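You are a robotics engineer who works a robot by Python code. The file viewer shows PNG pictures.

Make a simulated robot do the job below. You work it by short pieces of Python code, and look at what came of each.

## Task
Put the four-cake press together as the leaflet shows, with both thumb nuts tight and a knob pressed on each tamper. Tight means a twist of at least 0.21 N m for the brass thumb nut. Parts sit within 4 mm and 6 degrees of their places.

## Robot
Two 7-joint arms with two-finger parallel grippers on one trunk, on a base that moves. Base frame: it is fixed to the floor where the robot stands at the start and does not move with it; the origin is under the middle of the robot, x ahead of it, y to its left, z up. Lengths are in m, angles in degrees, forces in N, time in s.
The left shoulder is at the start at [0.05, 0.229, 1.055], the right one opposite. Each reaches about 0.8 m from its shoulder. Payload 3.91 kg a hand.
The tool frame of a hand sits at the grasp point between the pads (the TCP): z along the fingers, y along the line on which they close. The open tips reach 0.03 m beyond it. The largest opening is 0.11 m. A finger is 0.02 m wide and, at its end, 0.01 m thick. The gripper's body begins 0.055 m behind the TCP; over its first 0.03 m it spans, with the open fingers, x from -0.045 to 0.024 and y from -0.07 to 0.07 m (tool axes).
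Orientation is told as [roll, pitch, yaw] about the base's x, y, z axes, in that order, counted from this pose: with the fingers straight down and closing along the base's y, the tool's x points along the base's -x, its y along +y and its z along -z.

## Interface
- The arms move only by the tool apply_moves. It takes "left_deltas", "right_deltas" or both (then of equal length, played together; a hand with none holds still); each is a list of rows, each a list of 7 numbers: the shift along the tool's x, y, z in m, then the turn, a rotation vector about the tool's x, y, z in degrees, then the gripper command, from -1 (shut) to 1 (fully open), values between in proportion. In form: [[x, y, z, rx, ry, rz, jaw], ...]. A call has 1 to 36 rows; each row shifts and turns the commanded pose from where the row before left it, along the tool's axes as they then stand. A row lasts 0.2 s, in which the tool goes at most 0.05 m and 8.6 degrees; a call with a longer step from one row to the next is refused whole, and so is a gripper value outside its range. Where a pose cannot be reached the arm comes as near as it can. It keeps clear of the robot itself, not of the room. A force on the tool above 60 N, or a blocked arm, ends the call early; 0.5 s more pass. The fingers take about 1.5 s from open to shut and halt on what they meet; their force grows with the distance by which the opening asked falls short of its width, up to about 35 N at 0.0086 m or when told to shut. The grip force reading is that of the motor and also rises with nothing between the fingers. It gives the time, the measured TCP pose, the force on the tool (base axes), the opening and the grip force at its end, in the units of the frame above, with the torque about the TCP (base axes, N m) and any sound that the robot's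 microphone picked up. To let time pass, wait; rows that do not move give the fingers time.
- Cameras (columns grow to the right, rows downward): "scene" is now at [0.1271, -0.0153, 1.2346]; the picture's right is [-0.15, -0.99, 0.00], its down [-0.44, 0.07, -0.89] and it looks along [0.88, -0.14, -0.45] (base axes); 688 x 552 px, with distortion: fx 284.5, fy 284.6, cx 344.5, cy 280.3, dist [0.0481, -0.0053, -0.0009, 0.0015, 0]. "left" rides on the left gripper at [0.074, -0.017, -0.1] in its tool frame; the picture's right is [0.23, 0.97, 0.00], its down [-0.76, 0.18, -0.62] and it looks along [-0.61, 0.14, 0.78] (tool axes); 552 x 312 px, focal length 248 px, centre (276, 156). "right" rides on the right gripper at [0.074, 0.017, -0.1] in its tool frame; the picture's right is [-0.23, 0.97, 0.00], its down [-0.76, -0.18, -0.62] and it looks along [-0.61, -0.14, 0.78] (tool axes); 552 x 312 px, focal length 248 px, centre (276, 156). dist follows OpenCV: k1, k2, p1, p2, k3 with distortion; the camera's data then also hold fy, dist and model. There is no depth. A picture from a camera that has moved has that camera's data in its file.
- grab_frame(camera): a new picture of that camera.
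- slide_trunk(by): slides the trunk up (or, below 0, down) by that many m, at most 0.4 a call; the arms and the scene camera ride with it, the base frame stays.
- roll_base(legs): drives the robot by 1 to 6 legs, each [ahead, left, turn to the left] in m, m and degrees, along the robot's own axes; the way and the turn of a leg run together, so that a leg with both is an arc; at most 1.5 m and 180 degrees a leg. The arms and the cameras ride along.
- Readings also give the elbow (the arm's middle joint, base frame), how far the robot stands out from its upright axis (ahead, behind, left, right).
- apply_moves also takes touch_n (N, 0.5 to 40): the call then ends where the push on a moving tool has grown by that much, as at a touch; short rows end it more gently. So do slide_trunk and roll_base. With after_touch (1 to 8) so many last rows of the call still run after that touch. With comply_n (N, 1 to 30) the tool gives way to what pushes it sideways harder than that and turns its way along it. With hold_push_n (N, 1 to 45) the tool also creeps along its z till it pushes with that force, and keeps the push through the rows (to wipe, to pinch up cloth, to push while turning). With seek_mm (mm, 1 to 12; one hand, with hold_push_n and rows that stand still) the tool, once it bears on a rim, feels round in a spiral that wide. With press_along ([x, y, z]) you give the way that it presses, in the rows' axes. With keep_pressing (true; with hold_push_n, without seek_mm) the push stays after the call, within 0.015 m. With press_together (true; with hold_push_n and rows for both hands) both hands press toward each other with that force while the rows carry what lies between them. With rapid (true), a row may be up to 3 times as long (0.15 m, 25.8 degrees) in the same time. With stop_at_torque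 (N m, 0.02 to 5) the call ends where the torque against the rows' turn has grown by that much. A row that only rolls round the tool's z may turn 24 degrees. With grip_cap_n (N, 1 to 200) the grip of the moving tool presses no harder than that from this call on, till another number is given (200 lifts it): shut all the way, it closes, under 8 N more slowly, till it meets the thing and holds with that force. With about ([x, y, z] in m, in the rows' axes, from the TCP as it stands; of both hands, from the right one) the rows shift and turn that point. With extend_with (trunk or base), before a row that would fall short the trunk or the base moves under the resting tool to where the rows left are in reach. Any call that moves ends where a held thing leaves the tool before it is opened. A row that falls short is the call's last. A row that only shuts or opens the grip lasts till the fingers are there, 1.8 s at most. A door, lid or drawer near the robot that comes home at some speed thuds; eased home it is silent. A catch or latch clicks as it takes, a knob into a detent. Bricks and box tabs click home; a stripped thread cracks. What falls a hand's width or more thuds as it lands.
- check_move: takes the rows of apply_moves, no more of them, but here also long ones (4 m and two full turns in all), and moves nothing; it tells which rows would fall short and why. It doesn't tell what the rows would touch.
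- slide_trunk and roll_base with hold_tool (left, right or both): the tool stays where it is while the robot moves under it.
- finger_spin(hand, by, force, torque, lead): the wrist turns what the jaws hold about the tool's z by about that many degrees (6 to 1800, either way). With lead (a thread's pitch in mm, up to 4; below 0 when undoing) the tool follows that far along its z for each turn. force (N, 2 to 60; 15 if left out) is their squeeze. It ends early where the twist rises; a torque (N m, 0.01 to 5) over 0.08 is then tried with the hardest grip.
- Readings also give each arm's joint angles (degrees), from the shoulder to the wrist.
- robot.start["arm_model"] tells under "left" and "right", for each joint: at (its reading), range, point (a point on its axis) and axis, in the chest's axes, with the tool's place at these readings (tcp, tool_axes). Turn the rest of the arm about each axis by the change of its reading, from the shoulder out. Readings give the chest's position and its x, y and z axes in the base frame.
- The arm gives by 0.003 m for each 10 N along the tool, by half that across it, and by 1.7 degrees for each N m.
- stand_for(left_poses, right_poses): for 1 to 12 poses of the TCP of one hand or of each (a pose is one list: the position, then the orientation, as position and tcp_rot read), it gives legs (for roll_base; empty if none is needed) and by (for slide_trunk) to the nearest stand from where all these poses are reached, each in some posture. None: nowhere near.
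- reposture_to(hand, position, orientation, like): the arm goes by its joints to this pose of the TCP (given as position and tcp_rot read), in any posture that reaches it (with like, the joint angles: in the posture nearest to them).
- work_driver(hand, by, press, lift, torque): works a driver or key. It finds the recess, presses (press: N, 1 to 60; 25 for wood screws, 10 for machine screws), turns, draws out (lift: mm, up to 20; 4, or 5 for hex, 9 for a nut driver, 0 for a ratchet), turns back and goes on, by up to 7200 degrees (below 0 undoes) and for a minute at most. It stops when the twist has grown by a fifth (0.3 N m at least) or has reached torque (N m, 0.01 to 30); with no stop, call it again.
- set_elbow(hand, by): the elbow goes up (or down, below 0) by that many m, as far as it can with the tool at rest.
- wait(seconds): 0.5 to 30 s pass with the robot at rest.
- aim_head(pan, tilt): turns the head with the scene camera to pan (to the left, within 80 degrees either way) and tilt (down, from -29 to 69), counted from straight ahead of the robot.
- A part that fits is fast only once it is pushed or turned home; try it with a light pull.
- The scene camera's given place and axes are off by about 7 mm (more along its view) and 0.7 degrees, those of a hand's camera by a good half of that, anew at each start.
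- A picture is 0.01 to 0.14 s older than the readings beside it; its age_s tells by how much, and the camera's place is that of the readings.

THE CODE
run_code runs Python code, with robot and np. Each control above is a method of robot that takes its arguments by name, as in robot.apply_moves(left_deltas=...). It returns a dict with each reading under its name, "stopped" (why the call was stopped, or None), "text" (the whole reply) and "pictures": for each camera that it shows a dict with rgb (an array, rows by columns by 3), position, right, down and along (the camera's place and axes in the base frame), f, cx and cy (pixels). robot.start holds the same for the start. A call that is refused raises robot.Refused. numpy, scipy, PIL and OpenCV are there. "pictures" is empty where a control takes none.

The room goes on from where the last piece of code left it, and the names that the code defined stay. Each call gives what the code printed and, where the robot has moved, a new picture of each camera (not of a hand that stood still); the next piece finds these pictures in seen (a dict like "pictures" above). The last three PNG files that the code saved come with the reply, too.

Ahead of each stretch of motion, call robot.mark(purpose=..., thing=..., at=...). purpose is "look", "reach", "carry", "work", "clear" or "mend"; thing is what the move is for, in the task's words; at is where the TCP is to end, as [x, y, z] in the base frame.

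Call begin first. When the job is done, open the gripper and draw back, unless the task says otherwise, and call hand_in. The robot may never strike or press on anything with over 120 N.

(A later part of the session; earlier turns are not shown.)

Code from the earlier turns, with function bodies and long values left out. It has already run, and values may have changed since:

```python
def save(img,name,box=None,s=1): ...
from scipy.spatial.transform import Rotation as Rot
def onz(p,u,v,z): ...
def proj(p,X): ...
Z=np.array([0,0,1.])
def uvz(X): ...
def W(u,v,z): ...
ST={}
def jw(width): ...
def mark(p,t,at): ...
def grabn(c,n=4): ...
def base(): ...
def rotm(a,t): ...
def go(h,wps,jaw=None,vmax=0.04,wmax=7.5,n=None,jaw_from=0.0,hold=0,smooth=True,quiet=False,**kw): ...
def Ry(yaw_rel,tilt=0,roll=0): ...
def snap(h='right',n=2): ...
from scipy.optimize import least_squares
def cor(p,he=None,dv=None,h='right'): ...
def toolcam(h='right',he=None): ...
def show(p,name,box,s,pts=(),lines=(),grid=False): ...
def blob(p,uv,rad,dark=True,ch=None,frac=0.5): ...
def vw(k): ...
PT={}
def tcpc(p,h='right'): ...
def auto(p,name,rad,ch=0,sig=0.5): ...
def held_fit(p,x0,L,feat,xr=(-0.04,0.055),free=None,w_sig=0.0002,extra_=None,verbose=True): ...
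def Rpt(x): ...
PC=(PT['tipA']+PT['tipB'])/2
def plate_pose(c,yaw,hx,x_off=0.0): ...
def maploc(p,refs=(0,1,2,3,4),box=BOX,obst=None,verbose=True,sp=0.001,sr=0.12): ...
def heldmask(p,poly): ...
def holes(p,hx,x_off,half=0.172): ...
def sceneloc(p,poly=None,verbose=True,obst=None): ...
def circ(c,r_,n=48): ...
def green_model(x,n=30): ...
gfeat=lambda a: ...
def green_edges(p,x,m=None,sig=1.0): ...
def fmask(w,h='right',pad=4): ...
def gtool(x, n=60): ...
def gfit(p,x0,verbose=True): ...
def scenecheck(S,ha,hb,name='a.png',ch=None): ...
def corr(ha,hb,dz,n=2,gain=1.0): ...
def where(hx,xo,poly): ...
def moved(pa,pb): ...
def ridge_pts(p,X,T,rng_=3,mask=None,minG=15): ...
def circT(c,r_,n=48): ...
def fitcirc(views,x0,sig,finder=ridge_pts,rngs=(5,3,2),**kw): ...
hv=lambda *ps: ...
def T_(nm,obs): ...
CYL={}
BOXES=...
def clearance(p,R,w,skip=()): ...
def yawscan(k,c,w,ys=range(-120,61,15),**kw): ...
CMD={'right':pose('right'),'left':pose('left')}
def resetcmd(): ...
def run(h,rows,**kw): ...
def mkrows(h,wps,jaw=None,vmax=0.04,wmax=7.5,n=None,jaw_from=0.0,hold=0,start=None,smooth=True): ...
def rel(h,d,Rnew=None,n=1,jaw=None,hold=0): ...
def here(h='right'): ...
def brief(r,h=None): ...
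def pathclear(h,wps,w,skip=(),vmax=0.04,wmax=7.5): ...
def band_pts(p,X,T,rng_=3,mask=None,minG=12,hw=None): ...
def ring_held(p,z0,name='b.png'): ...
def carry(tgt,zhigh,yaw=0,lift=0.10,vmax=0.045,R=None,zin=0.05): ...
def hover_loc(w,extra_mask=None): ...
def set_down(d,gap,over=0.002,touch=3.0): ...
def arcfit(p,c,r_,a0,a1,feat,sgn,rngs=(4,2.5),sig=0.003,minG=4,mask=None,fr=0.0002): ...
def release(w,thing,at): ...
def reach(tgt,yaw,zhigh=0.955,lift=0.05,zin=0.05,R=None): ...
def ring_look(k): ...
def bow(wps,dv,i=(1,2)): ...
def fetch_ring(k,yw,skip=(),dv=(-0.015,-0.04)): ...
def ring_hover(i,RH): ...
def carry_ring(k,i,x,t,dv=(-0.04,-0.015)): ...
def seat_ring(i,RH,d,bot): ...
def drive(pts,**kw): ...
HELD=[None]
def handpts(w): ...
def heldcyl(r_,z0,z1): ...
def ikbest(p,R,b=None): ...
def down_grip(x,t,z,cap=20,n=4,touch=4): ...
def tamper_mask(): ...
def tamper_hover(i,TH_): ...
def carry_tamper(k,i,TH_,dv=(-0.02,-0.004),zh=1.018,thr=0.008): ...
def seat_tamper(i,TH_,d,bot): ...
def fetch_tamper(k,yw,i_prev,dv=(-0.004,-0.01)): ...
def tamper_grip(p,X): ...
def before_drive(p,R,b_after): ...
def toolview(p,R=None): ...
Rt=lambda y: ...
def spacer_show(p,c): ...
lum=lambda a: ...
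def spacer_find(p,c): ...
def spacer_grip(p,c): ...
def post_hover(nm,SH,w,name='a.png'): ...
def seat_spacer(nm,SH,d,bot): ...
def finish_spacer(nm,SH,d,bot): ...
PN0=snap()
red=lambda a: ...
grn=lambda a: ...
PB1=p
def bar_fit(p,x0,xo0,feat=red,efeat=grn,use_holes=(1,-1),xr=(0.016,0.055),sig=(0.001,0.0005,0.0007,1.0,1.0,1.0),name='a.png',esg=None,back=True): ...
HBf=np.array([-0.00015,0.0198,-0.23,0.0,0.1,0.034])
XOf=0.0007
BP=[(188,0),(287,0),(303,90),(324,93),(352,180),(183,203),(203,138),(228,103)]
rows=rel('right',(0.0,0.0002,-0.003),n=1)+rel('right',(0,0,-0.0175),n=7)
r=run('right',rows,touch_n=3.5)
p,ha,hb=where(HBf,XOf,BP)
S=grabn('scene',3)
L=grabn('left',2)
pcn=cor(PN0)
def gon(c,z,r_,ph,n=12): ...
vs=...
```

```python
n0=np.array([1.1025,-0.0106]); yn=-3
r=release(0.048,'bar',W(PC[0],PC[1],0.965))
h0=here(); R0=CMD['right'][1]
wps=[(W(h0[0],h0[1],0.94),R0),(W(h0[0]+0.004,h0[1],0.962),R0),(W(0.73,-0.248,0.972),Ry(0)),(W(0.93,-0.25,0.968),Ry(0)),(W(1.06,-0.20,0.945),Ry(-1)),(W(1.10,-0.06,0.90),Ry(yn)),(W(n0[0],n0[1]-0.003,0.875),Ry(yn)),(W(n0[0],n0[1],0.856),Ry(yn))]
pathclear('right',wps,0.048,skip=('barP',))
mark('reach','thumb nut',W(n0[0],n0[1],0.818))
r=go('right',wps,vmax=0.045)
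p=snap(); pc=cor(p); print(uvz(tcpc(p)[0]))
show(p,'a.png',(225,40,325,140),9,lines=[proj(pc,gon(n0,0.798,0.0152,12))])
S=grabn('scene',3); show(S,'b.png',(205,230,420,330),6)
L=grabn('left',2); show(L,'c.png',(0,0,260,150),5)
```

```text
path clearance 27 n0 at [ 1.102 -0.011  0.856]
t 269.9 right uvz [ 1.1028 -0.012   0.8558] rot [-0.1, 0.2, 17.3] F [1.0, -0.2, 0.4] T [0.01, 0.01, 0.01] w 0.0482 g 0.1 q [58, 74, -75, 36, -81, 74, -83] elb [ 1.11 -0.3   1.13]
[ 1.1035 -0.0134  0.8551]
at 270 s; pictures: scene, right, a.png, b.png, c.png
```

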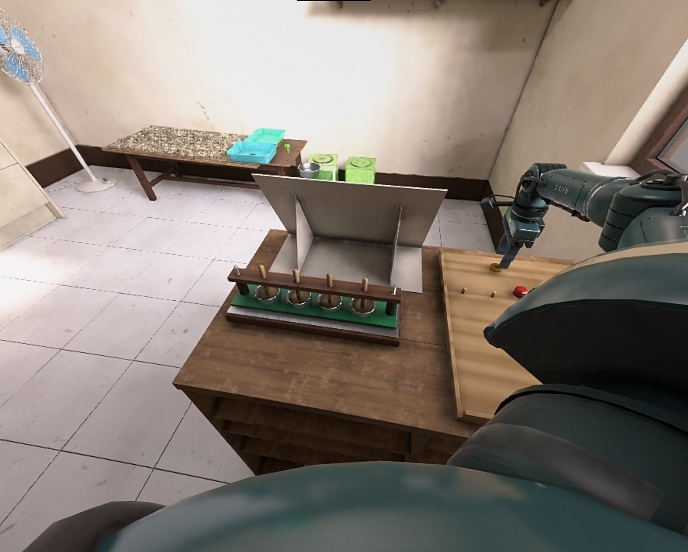

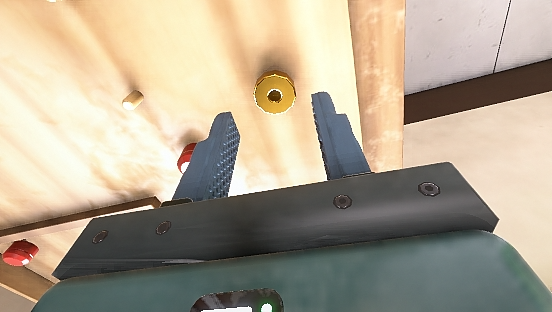

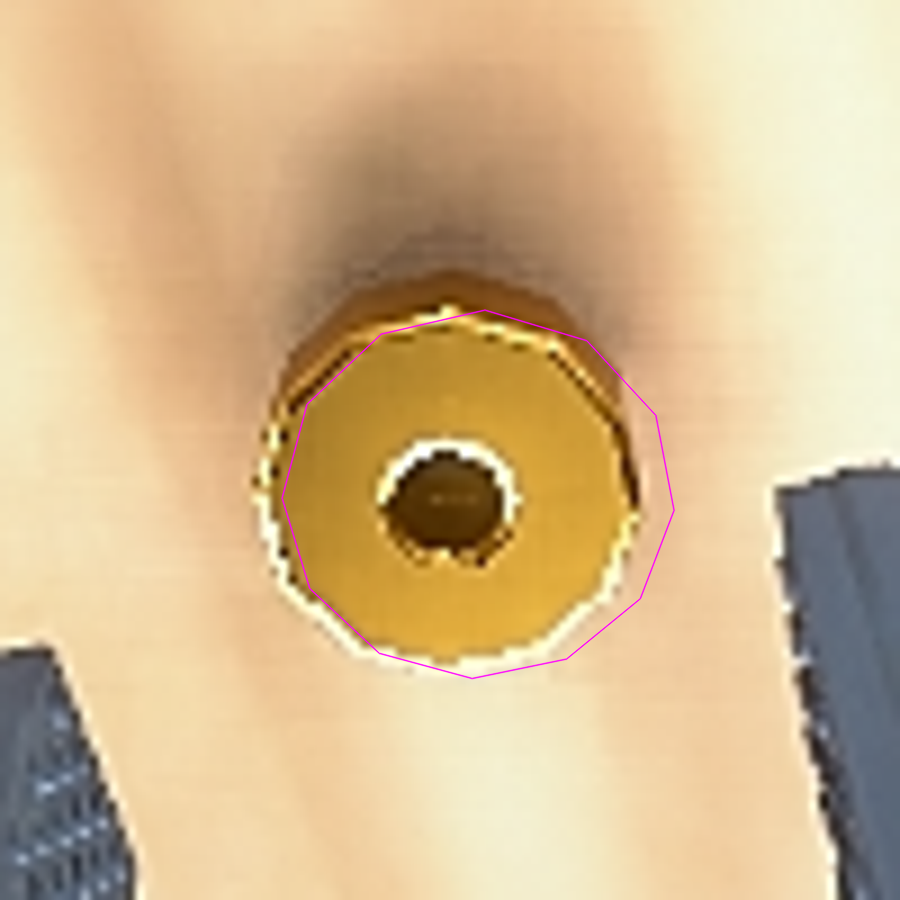

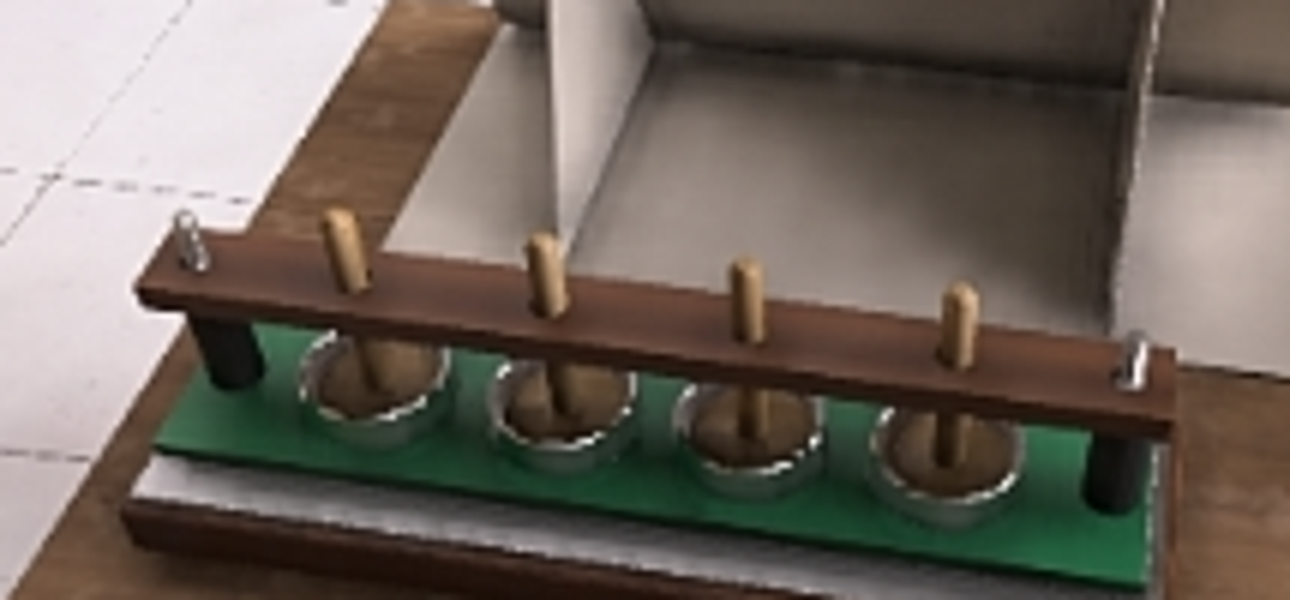

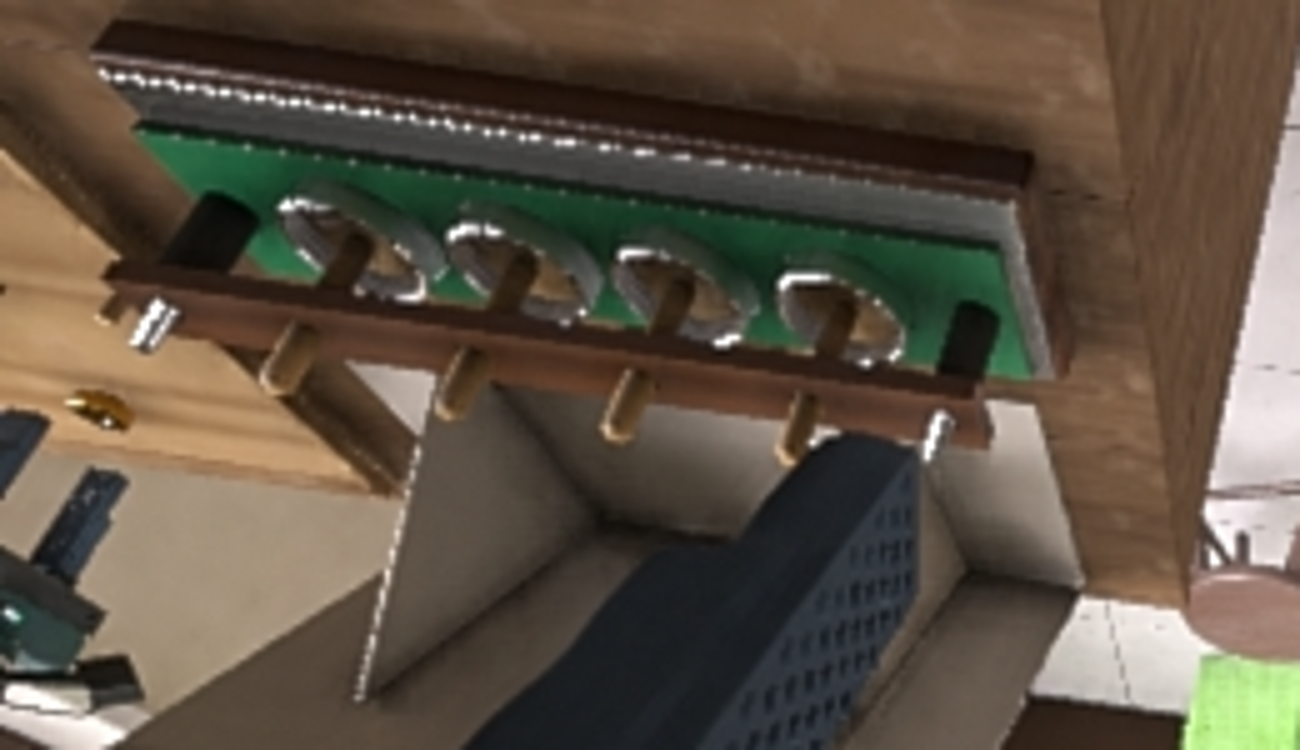

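```python
PN1=p
px=lambda L_,box,s:[((a+0.5)/s-0.5+box[0],(b+0.5)/s-0.5+box[1]) for a,b in L_]
vs=px([(450,312),(552,348),(640,512),(540,655),(447,672),(355,645),(285,575),(258,488),(287,400),(360,335)],(225,40),9)
for z in(0.797,0.799):
    X=np.array([uvz(onz(pc,a,b,z)) for a,b in vs]); s=least_squares(lambda y:np.hypot(X[:,0]-y[0],X[:,1]-y[1])-y[2],[1.1,-0.012,0.015]); print(z,s.x,(np.degrees(np.arctan2(X[:,1]-s.x[1],X[:,0]-s.x[0]))%30).round())
    print(' hole',uvz(onz(pc,*px([(449,501)],(225,40),9)[0],z)))
# thickness: front bottom vertex on the floor against the top vertex
b=uvz(onz(pc,*px([(453,268)],(225,40),9)[0],0.787)); print('bottom vertex',b)
for z in(0.795,0.797,0.799): print(z,uvz(onz(pc,*vs[0],z)))
```

```text
0.797 [ 1.1023 -0.0127  0.0148] [14. 12. 11. 12. 12. 11.  9.  9. 10. 10.]
 hole [ 1.1021 -0.0128  0.797 ]
0.799 [ 1.1014 -0.0125  0.0146] [14. 12. 11. 12. 12. 11.  9.  9. 10. 10.]
 hole [ 1.1012 -0.0125  0.799 ]
bottom vertex [ 1.088  -0.0085  0.787 ]
0.795 [ 1.0885 -0.0087  0.795 ]
0.797 [ 1.0879 -0.0085  0.797 ]
0.799 [ 1.0872 -0.0083  0.799 ]
at 270 s; pictures: none, as the robot has not moved
```

```python
def nut_hole(p,view,c,zt,name='a.png',rad=9):
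    uv=proj(view,W(c[0],c[1],zt))[0]; b=blob(p,blob(p,uv,rad,ch=0,frac=0.4),rad,ch=0,frac=0.4); X=uvz(onz(view,*b,zt))
    if name: show(p,name,(int(b[0])-45,int(b[1])-45,int(b[0])+45,int(b[1])+45),9,lines=[proj(view,circ(X,0.0148)),proj(view,circ(X,0.0043))])
    return X
tu=uvz(tcpc(p)[0]); d=np.array([1.1022,-0.0127])-tu[:2]
rows=rel('right',(d[0]*0.9,d[1]*0.9,-0.018),n=3)+rel('right',(0,0,0.8180-(tu[2]-0.018)),n=4)
r=run('right',rows,touch_n=4); brief(r,'right')
p=snap(); pc=cor(p); tu=uvz(tcpc(p)[0]); X=nut_hole(p,pc,(1.1022,-0.0127),0.797,rad=12); print(tu,X,(X-tu)*1000)
```

```text
t 271.8 right uvz [ 1.1023 -0.0122  0.8187] rot [0.0, 0.2, 17.3] F [-0.4, 0.2, 1.2] T [-0.03, -0.02, -0.02] w 0.0482 g 0.1 q [54, 69, -75, 28, -79, 70, -86] elb [ 1.08 -0.3   1.11]
[ 1.1012 -0.0125  0.8183] [ 1.1025 -0.0124  0.797 ] [  1.2234   0.0253 -21.319 ]
at 272 s; pictures: scene, right, a.png
```

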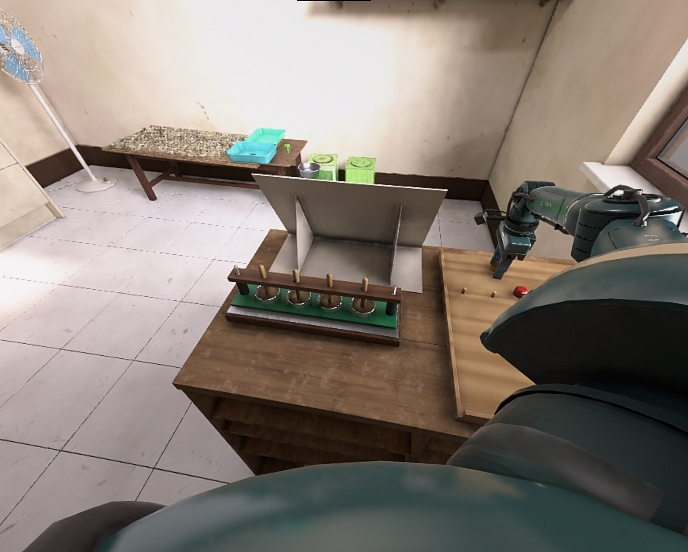

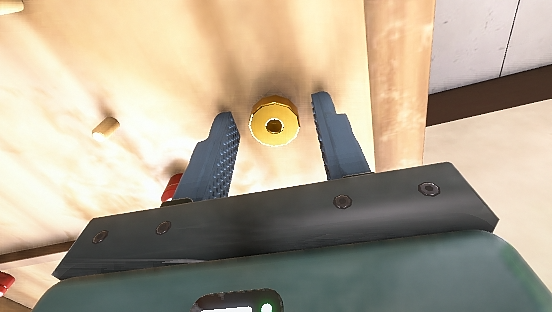

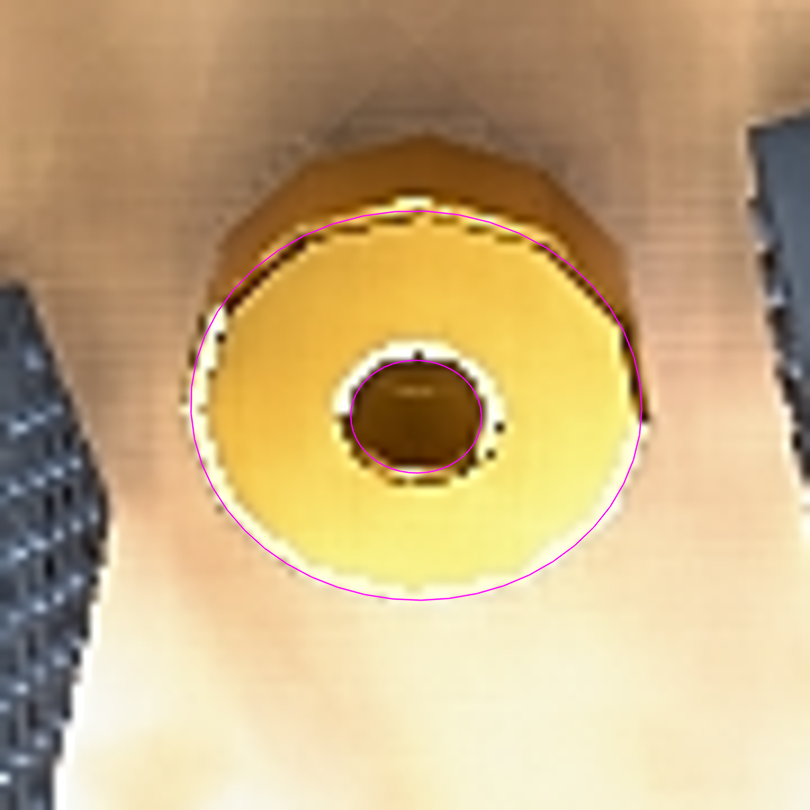

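```python
rows=rel('right',(0.0011,0,-0.0003),n=1,jaw=jw(0.038),hold=1)+[[0,0,0,0,0,0,-1]]
r=run('right',rows); brief(r,'right')
p=snap(); tv=toolview(p); zt=(uvz(ST['right_position'])[2]+uvz(tcpc(p)[0])[2])/2
NH=nut_hole(p,tv,(0,0),0.797-zt,rad=12); print(zt,NH*1000)
```

```text
t 272.9 right uvz [ 1.103  -0.0113  0.8184] rot [0.0, 0.2, 17.3] F [-0.2, -0.9, -0.2] T [0.03, -0.01, 0.01] w 0.0291 g 34.6 q [54, 69, -75, 28, -79, 71, -87] elb [ 1.08 -0.3   1.11]
0.8185810683865078 [  0.4808  -1.0842 -21.5811]
at 273 s; pictures: scene, right, a.png
```

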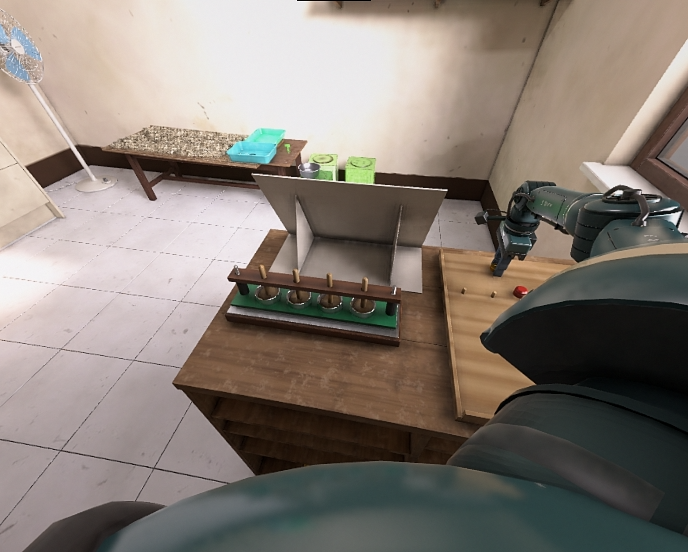

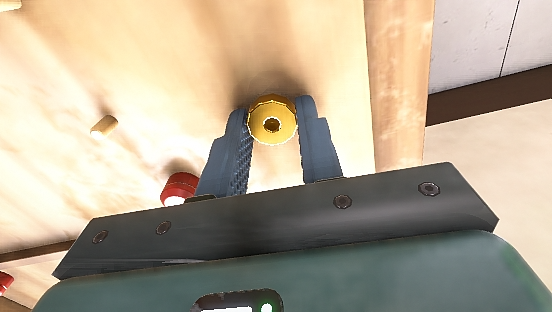

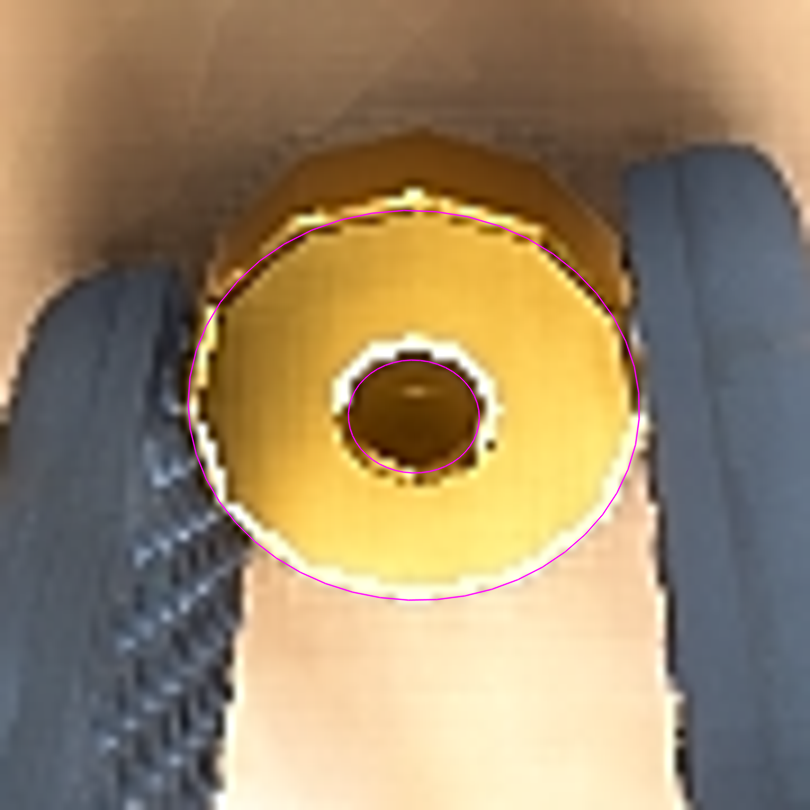

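```python
CYL.pop('n0',None); HELD[0]=heldcyl(0.015,0.0215,0.0316)
h0=here(); R0=CMD['right'][1]; A=PT['tipA']
wps=[(W(h0[0],h0[1],h0[2]+0.02),R0),(W(h0[0],h0[1]-0.012,h0[2]+0.05),R0),(W(1.095,-0.10,0.91),Ry(-2)),(W(1.05,-0.21,0.95),Ry(0)),(W(0.92,-0.25,0.972),Ry(0)),(W(0.58,-0.246,0.974),Ry(0)),(W(A[0]+0.012,A[1],0.968),Ry(0)),(W(A[0]-0.0003,A[1],0.9455),Ry(0))]
pathclear('right',wps,0.03,skip=('A',))
mark('carry','thumb nut',W(A[0],A[1],0.938))
r=go('right',wps,vmax=0.045)
NP=[(245,92),(300,92),(300,190),(245,190)]
p=hover_loc(0.029,NP); tv=toolview(p); NH=nut_hole(p,tv,NH,-0.0215,rad=12); print(NH*1000)
pc=cor(p)
save(np.hstack([show(p,None,(235,40,315,150),8,lines=[proj(pc,circ((A[0],A[1],0.8845),0.004)),proj(pc,circ((A[0],A[1],A[2]-0.001),0.004)),proj(tv,circ((NH[0],NH[1],-0.0315),0.0148))]),show(p,None,(235,40,315,150),8)]),'b.png')
```

```text
path clearance 23 T0 at [ 0.519 -0.246  0.971]
t 277.6 right uvz [ 0.4845 -0.2452  0.9435] rot [-0.2, -0.4, 20.2] F [0.2, 0.7, -1.0] T [-0.01, 0.03, 0.02] w 0.0291 g 34.6 q [80, 10, -75, 43, -107, 93, -13] elb [ 0.77 -0.33  1.13]
maploc n 105 rms mm 0.33 dv [-0.6  -0.71 -1.17] [-0.02 -0.09 -0.  ] sd [0.35 0.37 0.46] tcp [ 0.4842 -0.246   0.9431]
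[  0.3395  -0.8154 -21.5   ]
at 278 s; pictures: scene, right, a.png, b.png
```

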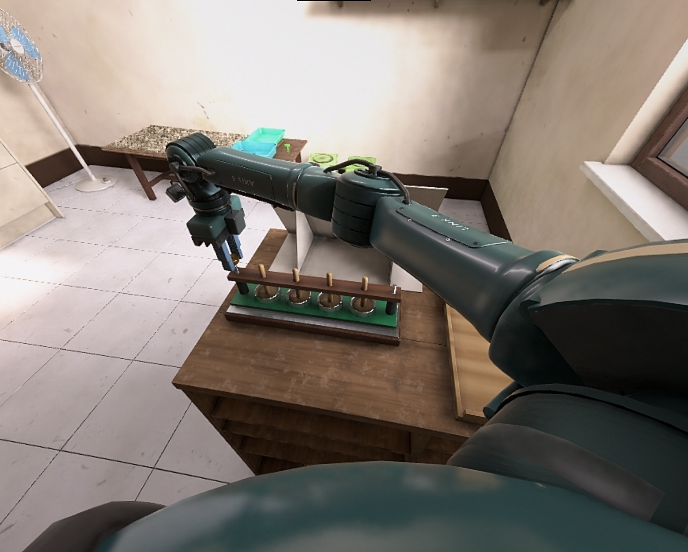

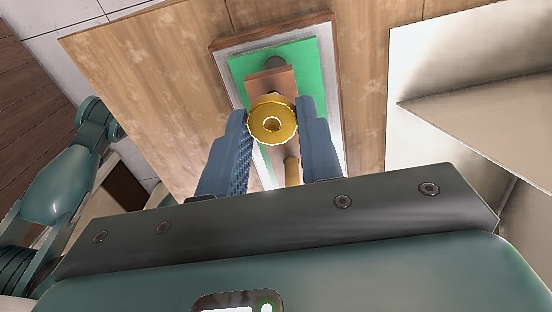

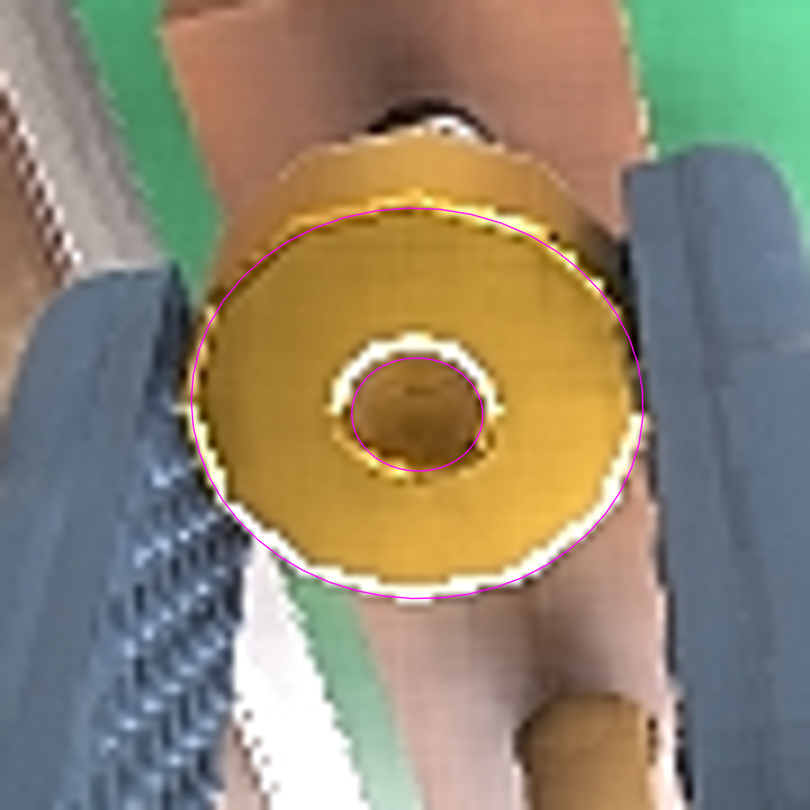

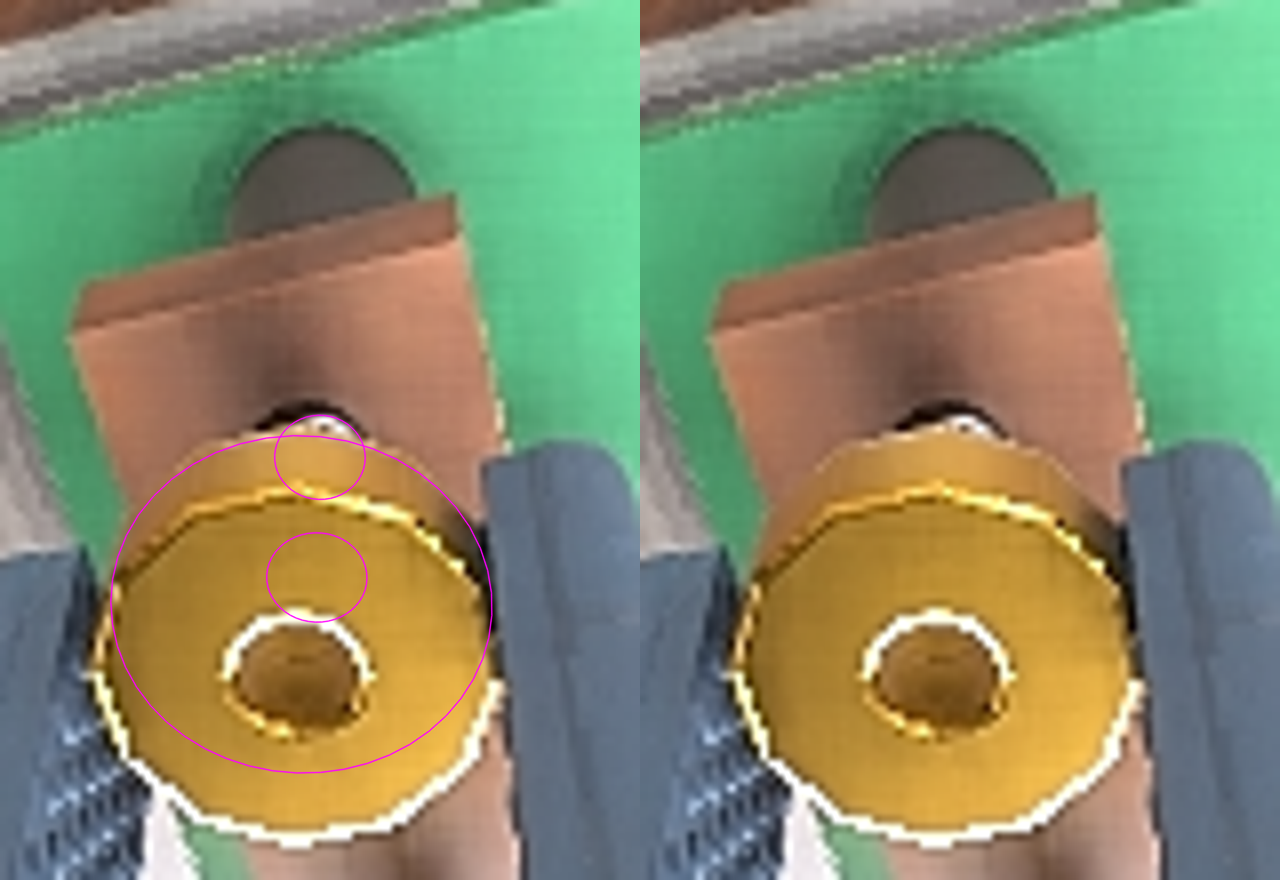

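```python
tc=toolcam()
def fl(w,dy=0): return [proj(tc,[(0.01,s*w/2+dy,z) for z in(0.028,-0.01)]) for s in(1,-1)]
ims=[show(p,None,(225,80,325,190),6,lines=fl(0.029)),show(PB1,None,(225,80,325,190),6,lines=fl(0.034)),show(PN0,None,(225,80,325,190),6,lines=fl(0.0212))]
save(np.hstack(ims),'a.png')
t,R=tcpc(p); bot=uvz(t+R@np.array([-NH[0],NH[1],0.0315])); print(bot,(A-bot)*1000, np.degrees(uvz(R[:,2])[:2]))
```

```text
[ 0.4848 -0.2468  0.9116] [ 0.0221  1.1547 -4.327 ] [ 0.4288 -0.0888]
at 278 s; pictures: a.png
```

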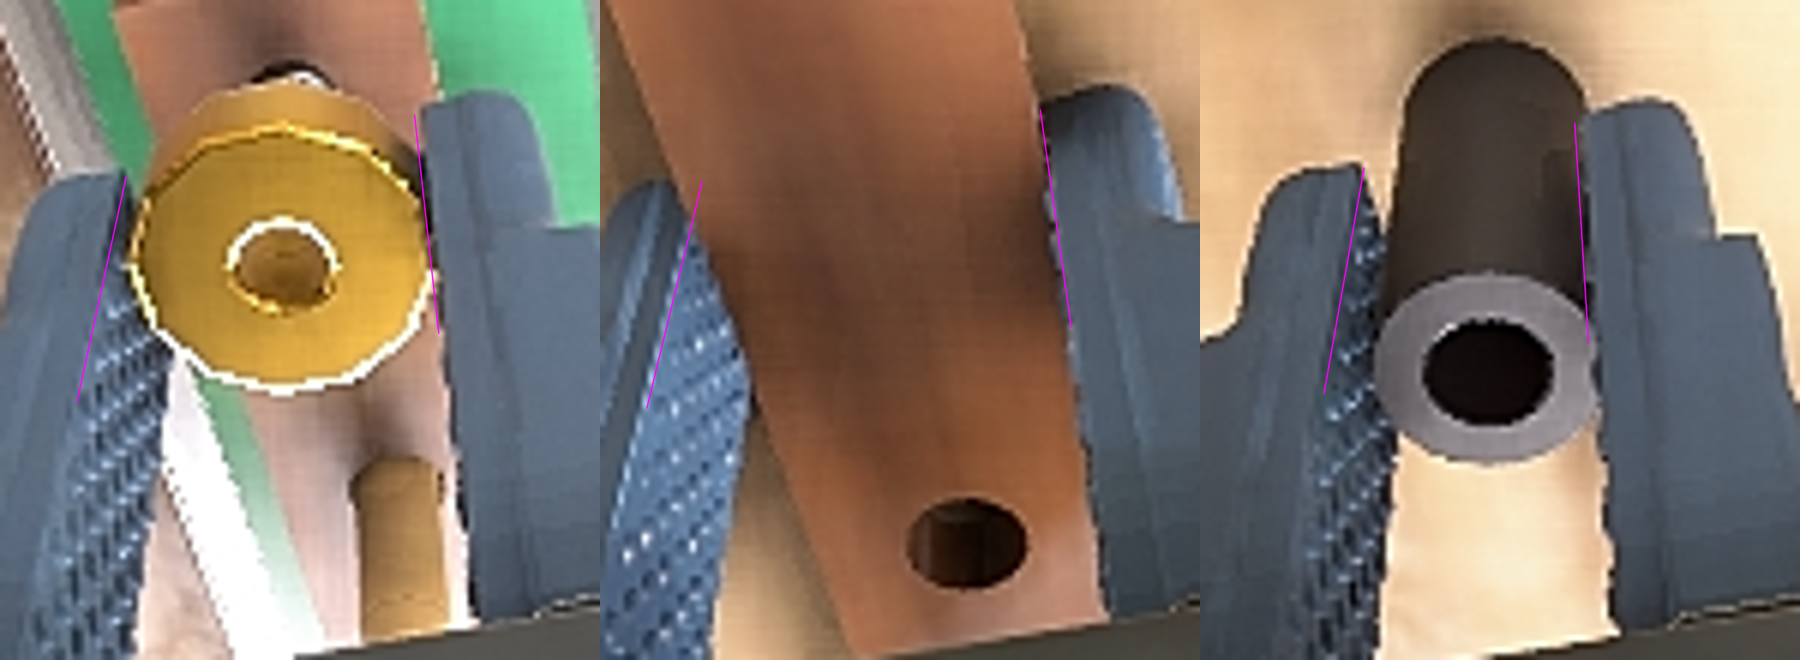

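```python
p2_=grabn('right',3)
show(p2_,'a.png',(240,88,305,153),15)
show(p2_,'b.png',(240,88,305,153),15,lines=[proj(tv,gon((0.0002,-0.001),-0.0215,0.015,15)),proj(tv,gon((0.0002,-0.001),-0.0315,0.015,15)),proj(tv,circ((0.0002,-0.001,-0.0215),0.005))])
```

```text
at 278 s; pictures: a.png, b.png
```

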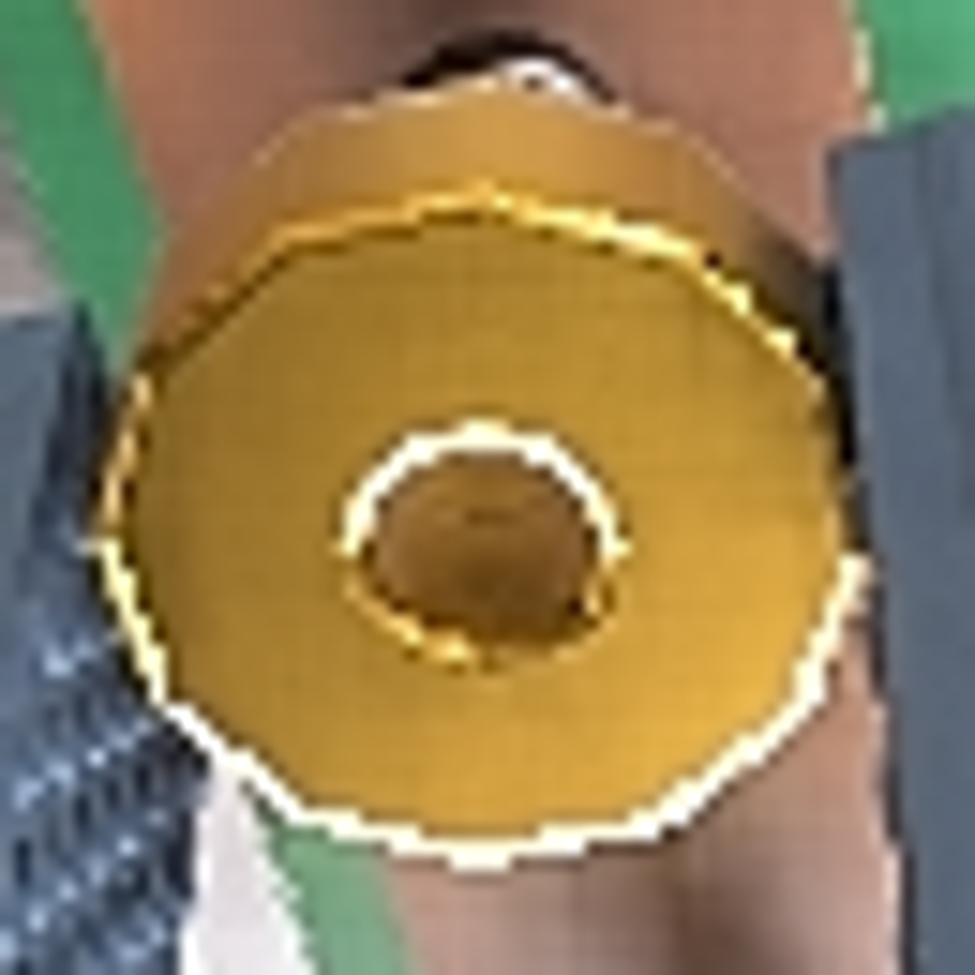

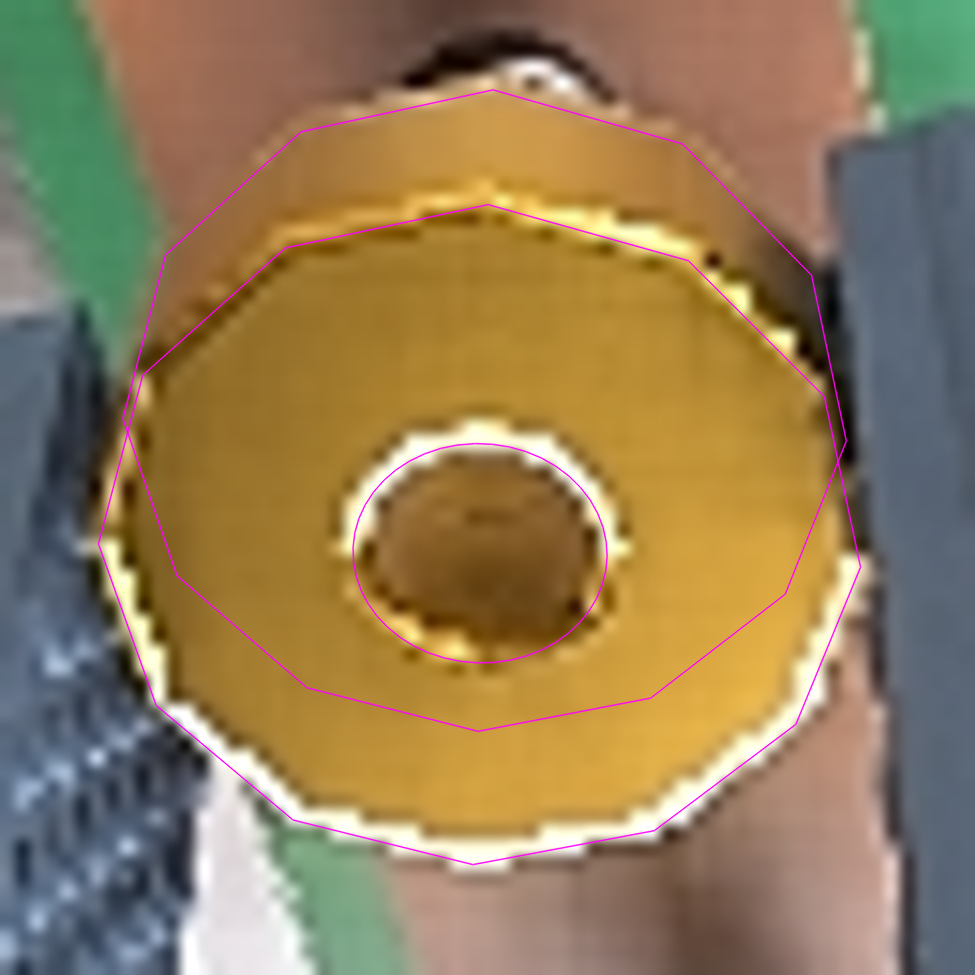

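```python
NH=np.array([0.0,-0.001,-0.0215])
def nut_bot(p,NH):
    t,R=tcpc(p); return uvz(t+R@np.array([-NH[0],NH[1],-NH[2]+0.010])),R
bot,R=nut_bot(p,NH); d=(A-bot)[:2]; print(d*1000)
Rfix=Rot.from_rotvec(np.cross(R[:,2],-Z)*0.8).as_matrix()
rows=rel('right',(d[0]*0.8+0.0002,d[1]*0.85,-0.0015),Rnew=Rfix,n=1,hold=1)+rel('right',(0,0,-0.008),n=5)
r=run('right',rows,touch_n=3); brief(r,'right')
p=hover_loc(0.029,NP); bot,R=nut_bot(p,NH); print(bot,(bot-A)*1000,np.degrees(uvz(R[:,2])[:2]))
tv=toolview(p); show(p,'b.png',(240,68,305,153),12,lines=[proj(tv,gon(NH,-0.0215,0.015,15)),proj(cor(p),circ((A[0],A[1],0.8845),0.004))])
```

```text
[0.362  1.3386]
t 279.2 right uvz [ 0.4848 -0.2438  0.9397] rot [-0.1, 0.0, 20.2] F [1.0, 0.0, 0.1] T [0.02, -0.01, -0.01] w 0.0291 g 35.5 q [80, 10, -75, 43, -106, 92, -13] elb [ 0.77 -0.33  1.12]
  > stopped in row 6 (right hand): the force on the tool changed by as much as was asked; the commanded pose now lies on the row's line, as far along as the tool got
maploc n 106 rms mm 0.32 dv [ 0.71 -0.44 -0.85] [ 0.   -0.18  0.01] sd [0.39 0.35 0.46] tcp [ 0.4852 -0.2444  0.9391]
[ 0.4851 -0.2455  0.9076] [0.3051 0.2182 0.3144] [-0.0657 -0.1788]
at 279 s; pictures: scene, right, b.png
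```

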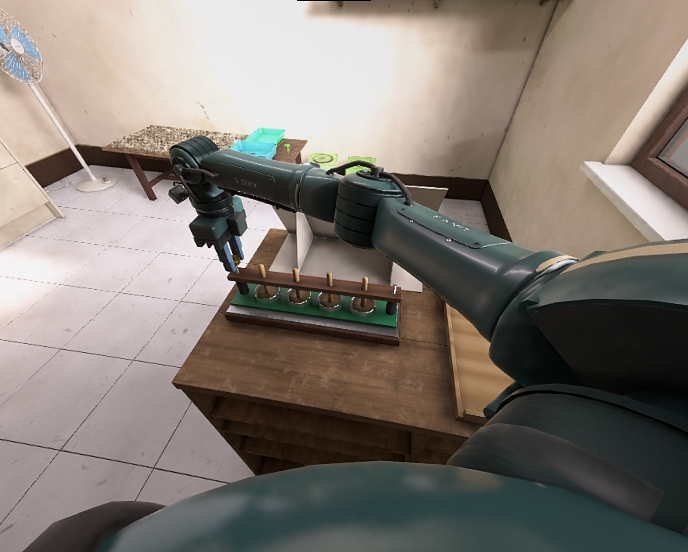

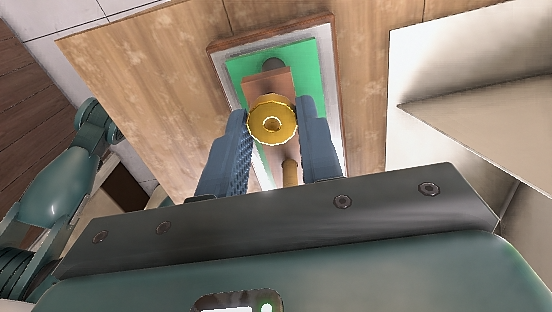

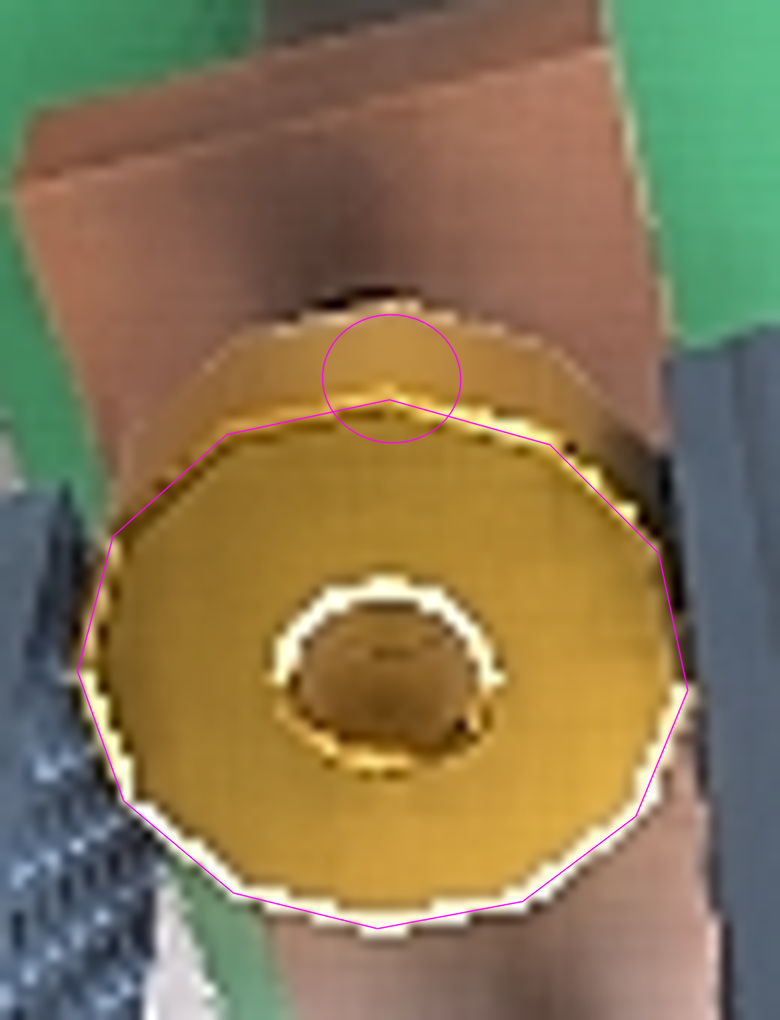

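```python
HELD[0]=None
for z in(0.939,0.9155):
    print(' '.join('%d:%d%s'%(y,1000*cl[0],cl[1]) for y in range(-180,181,30) for cl in [clearance(W(A[0],A[1],z),Ry(y),0.04,('A','sA','barP'))]))
def turn_rows(NH,tot,step=8.4):
    n=int(np.ceil(abs(tot)/step)); a=np.radians(tot/n); c=np.array([-NH[0],NH[1],0.0]); Rz=rotm([0,0,1],a)
    d=c-Rz@c
    return [[d[0],d[1],0,0,0,tot/n,-1]]*n
rows=[[0,0,0,0,0,0,-1]]*2+turn_rows(NH,168)
print(robot.check_move(right_deltas=rows)['text'])
```

```text
-180:48T0 -150:36T0 -120:22T0 -90:20T0 -60:22T0 -30:36T0 0:48T0 30:36T0 60:22T0 90:20T0 120:22T0 150:36T0 180:48T0
-180:48T0 -150:36T0 -120:20T0 -90:18T0 -60:19T0 -30:36T0 0:48T0 30:36T0 60:20T0 90:18T0 120:19T0 150:36T0 180:48T0
every row is in reach
at 279 s; pictures: scene
```

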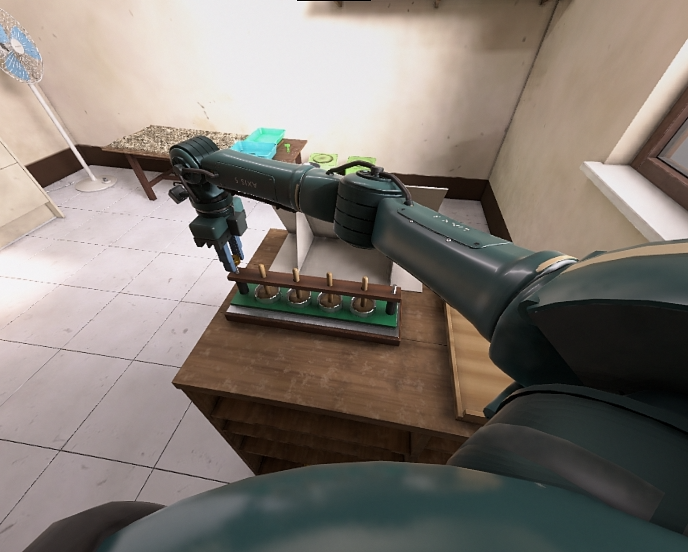

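```python
mark('work','thumb nut',W(A[0],A[1],0.9155))
z0=uvz(ST['right_position'])[2]
r=run('right',rows,hold_push_n=4,stop_at_torque=0.18); brief(r,'right'); print(r['text'])
p=hover_loc(0.029,NP); tv=toolview(p); NH2=nut_hole(p,tv,NH,-0.0215,rad=12); print(NH2*1000)
bot,R=nut_bot(p,NH); print(bot,(bot-A)*1000,np.degrees(uvz(R[:,2])[:2]))
```

```text
t 284.0 right uvz [ 0.4841 -0.2457  0.9397] rot [0.0, -0.2, -147.5] F [0.9, -0.5, 3.9] T [-0.03, 0.01, 0.0] w 0.0291 g 35.1 q [77, 9, -66, 44, -114, 95, 154] elb [ 0.77 -0.33  1.11]
t: 284.0
left_position: [0.4665, -0.454, 1.1809]
left_tcp_rot: [0.0, -28.1, 103.7]
left_wrist_force: [0.4, 0.4, -0.2]
left_ft_torque: [0.01, 0.01, 0.01]
left_grip_width: 0.1102
left_grasp_force: 0.1
left_joint angles: [141.1, -20.0, 132.2, 89.0, 69.5, 82.4, 78.3]
left_elbow: [0.7687, -0.4514, 1.3979]
right_position: [0.5394, -0.0615, 0.9397]
right_tcp_rot: [0.0, -0.2, -147.5]
right_wrist_force: [0.9, -0.5, 3.9]
right_ft_torque: [-0.03, 0.01, 0.0]
right_grip_width: 0.0291
right_grasp_force: 35.1
right_joint angles: [76.7, 9.4, -66.2, 44.5, -114.5, 95.0, 154.1]
right_elbow: [0.8404, -0.044, 1.1122]
right joints allow a turn about the tool's z of: [20.0, -320.0]
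trunk travel left (down, up): [-0.394, 0.109]
robot x, y, heading: [1.0491, -0.4293, 155.2]
stands out: [0.678, 0.295, 0.394, 0.334]
chest position: [1.0514, -0.4301, 1.1732]
chest axes: [[-0.9089, 0.4171, 0.0004], [-0.4171, -0.9089, -0.0002], [0.0003, -0.0004, 1.0]]
head pan, tilt: [-34.9, 45.1]
maploc n 63 rms mm 0.11 dv [ 0.41 -1.89  0.34] [-0.03  0.    0.03] sd [0.42 0.41 0.6 ] tcp [ 0.4863 -0.2472  0.9395]
[ -1.5299   0.4198 -21.5   ]
[ 0.486  -0.2462  0.9081] [ 1.1436 -0.4654  0.7697] [-0.171   0.0651]
at 284 s; pictures: scene, right, a.png
```

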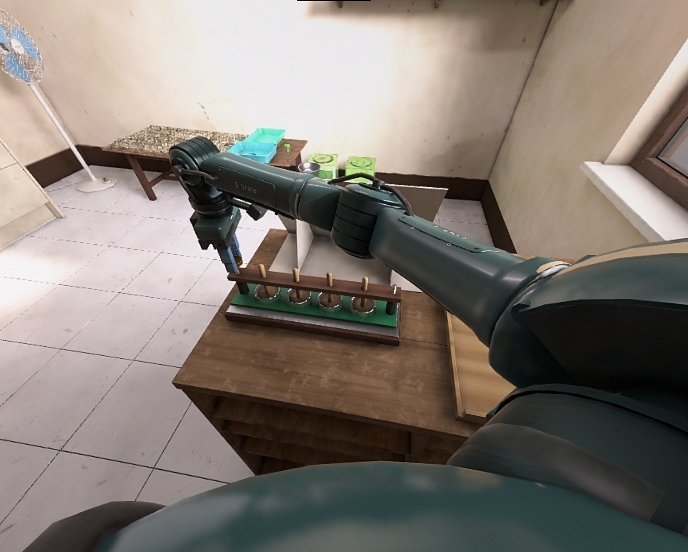

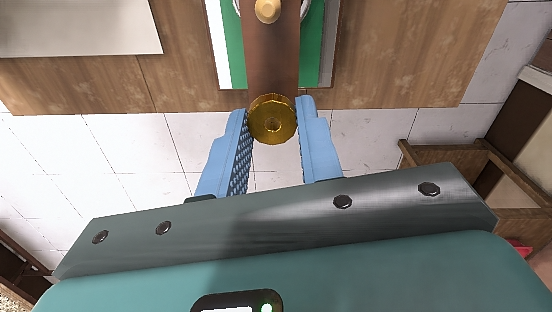

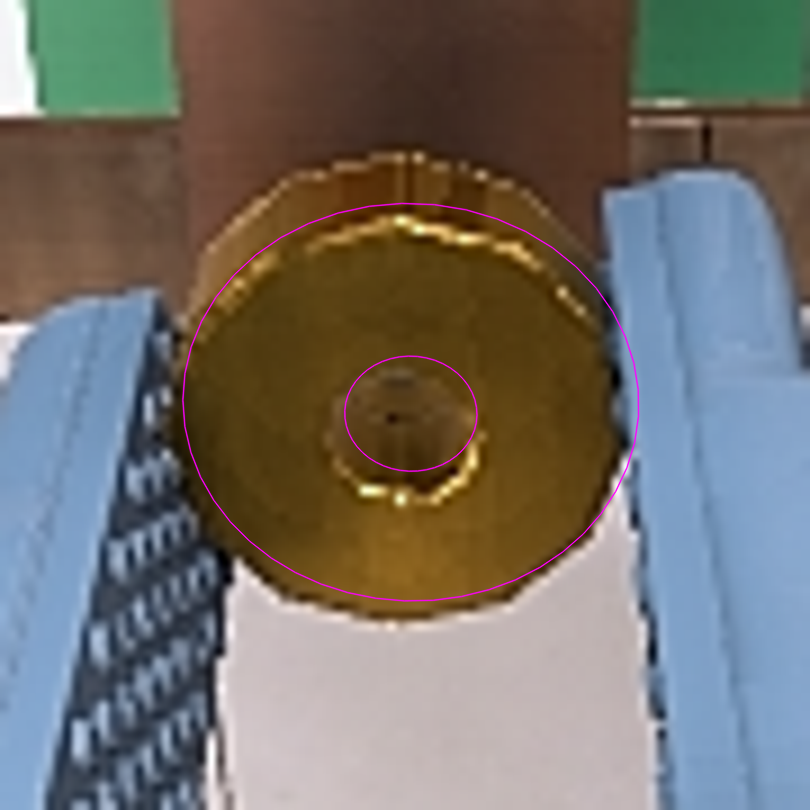

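```python
pc=cor(p); PA180=p
edges=[np.array([W(u_,-0.2457+(u_-0.485)*0.006+s*0.017,0.8845) for u_ in(0.47,0.56)]) for s in(1,-1)]
show(p,'a.png',(225,0,325,160),6,lines=[proj(tv,gon(NH,-0.0215,0.015,15)),proj(tv,gon(NH,-0.0315,0.015,15))]+[proj(pc,e) for e in edges]+[proj(pc,circ((A[0],A[1],0.9073),0.003)),proj(pc,circ((0.5455,-0.2452,0.916),0.003))])
S=grabn('scene',4); show(S,'b.png',(210,235,270,300),14)
L=grabn('left',4); show(L,'c.png',(160,55,220,115),14)
```

```text
at 284 s; pictures: a.png, b.png, c.png
```

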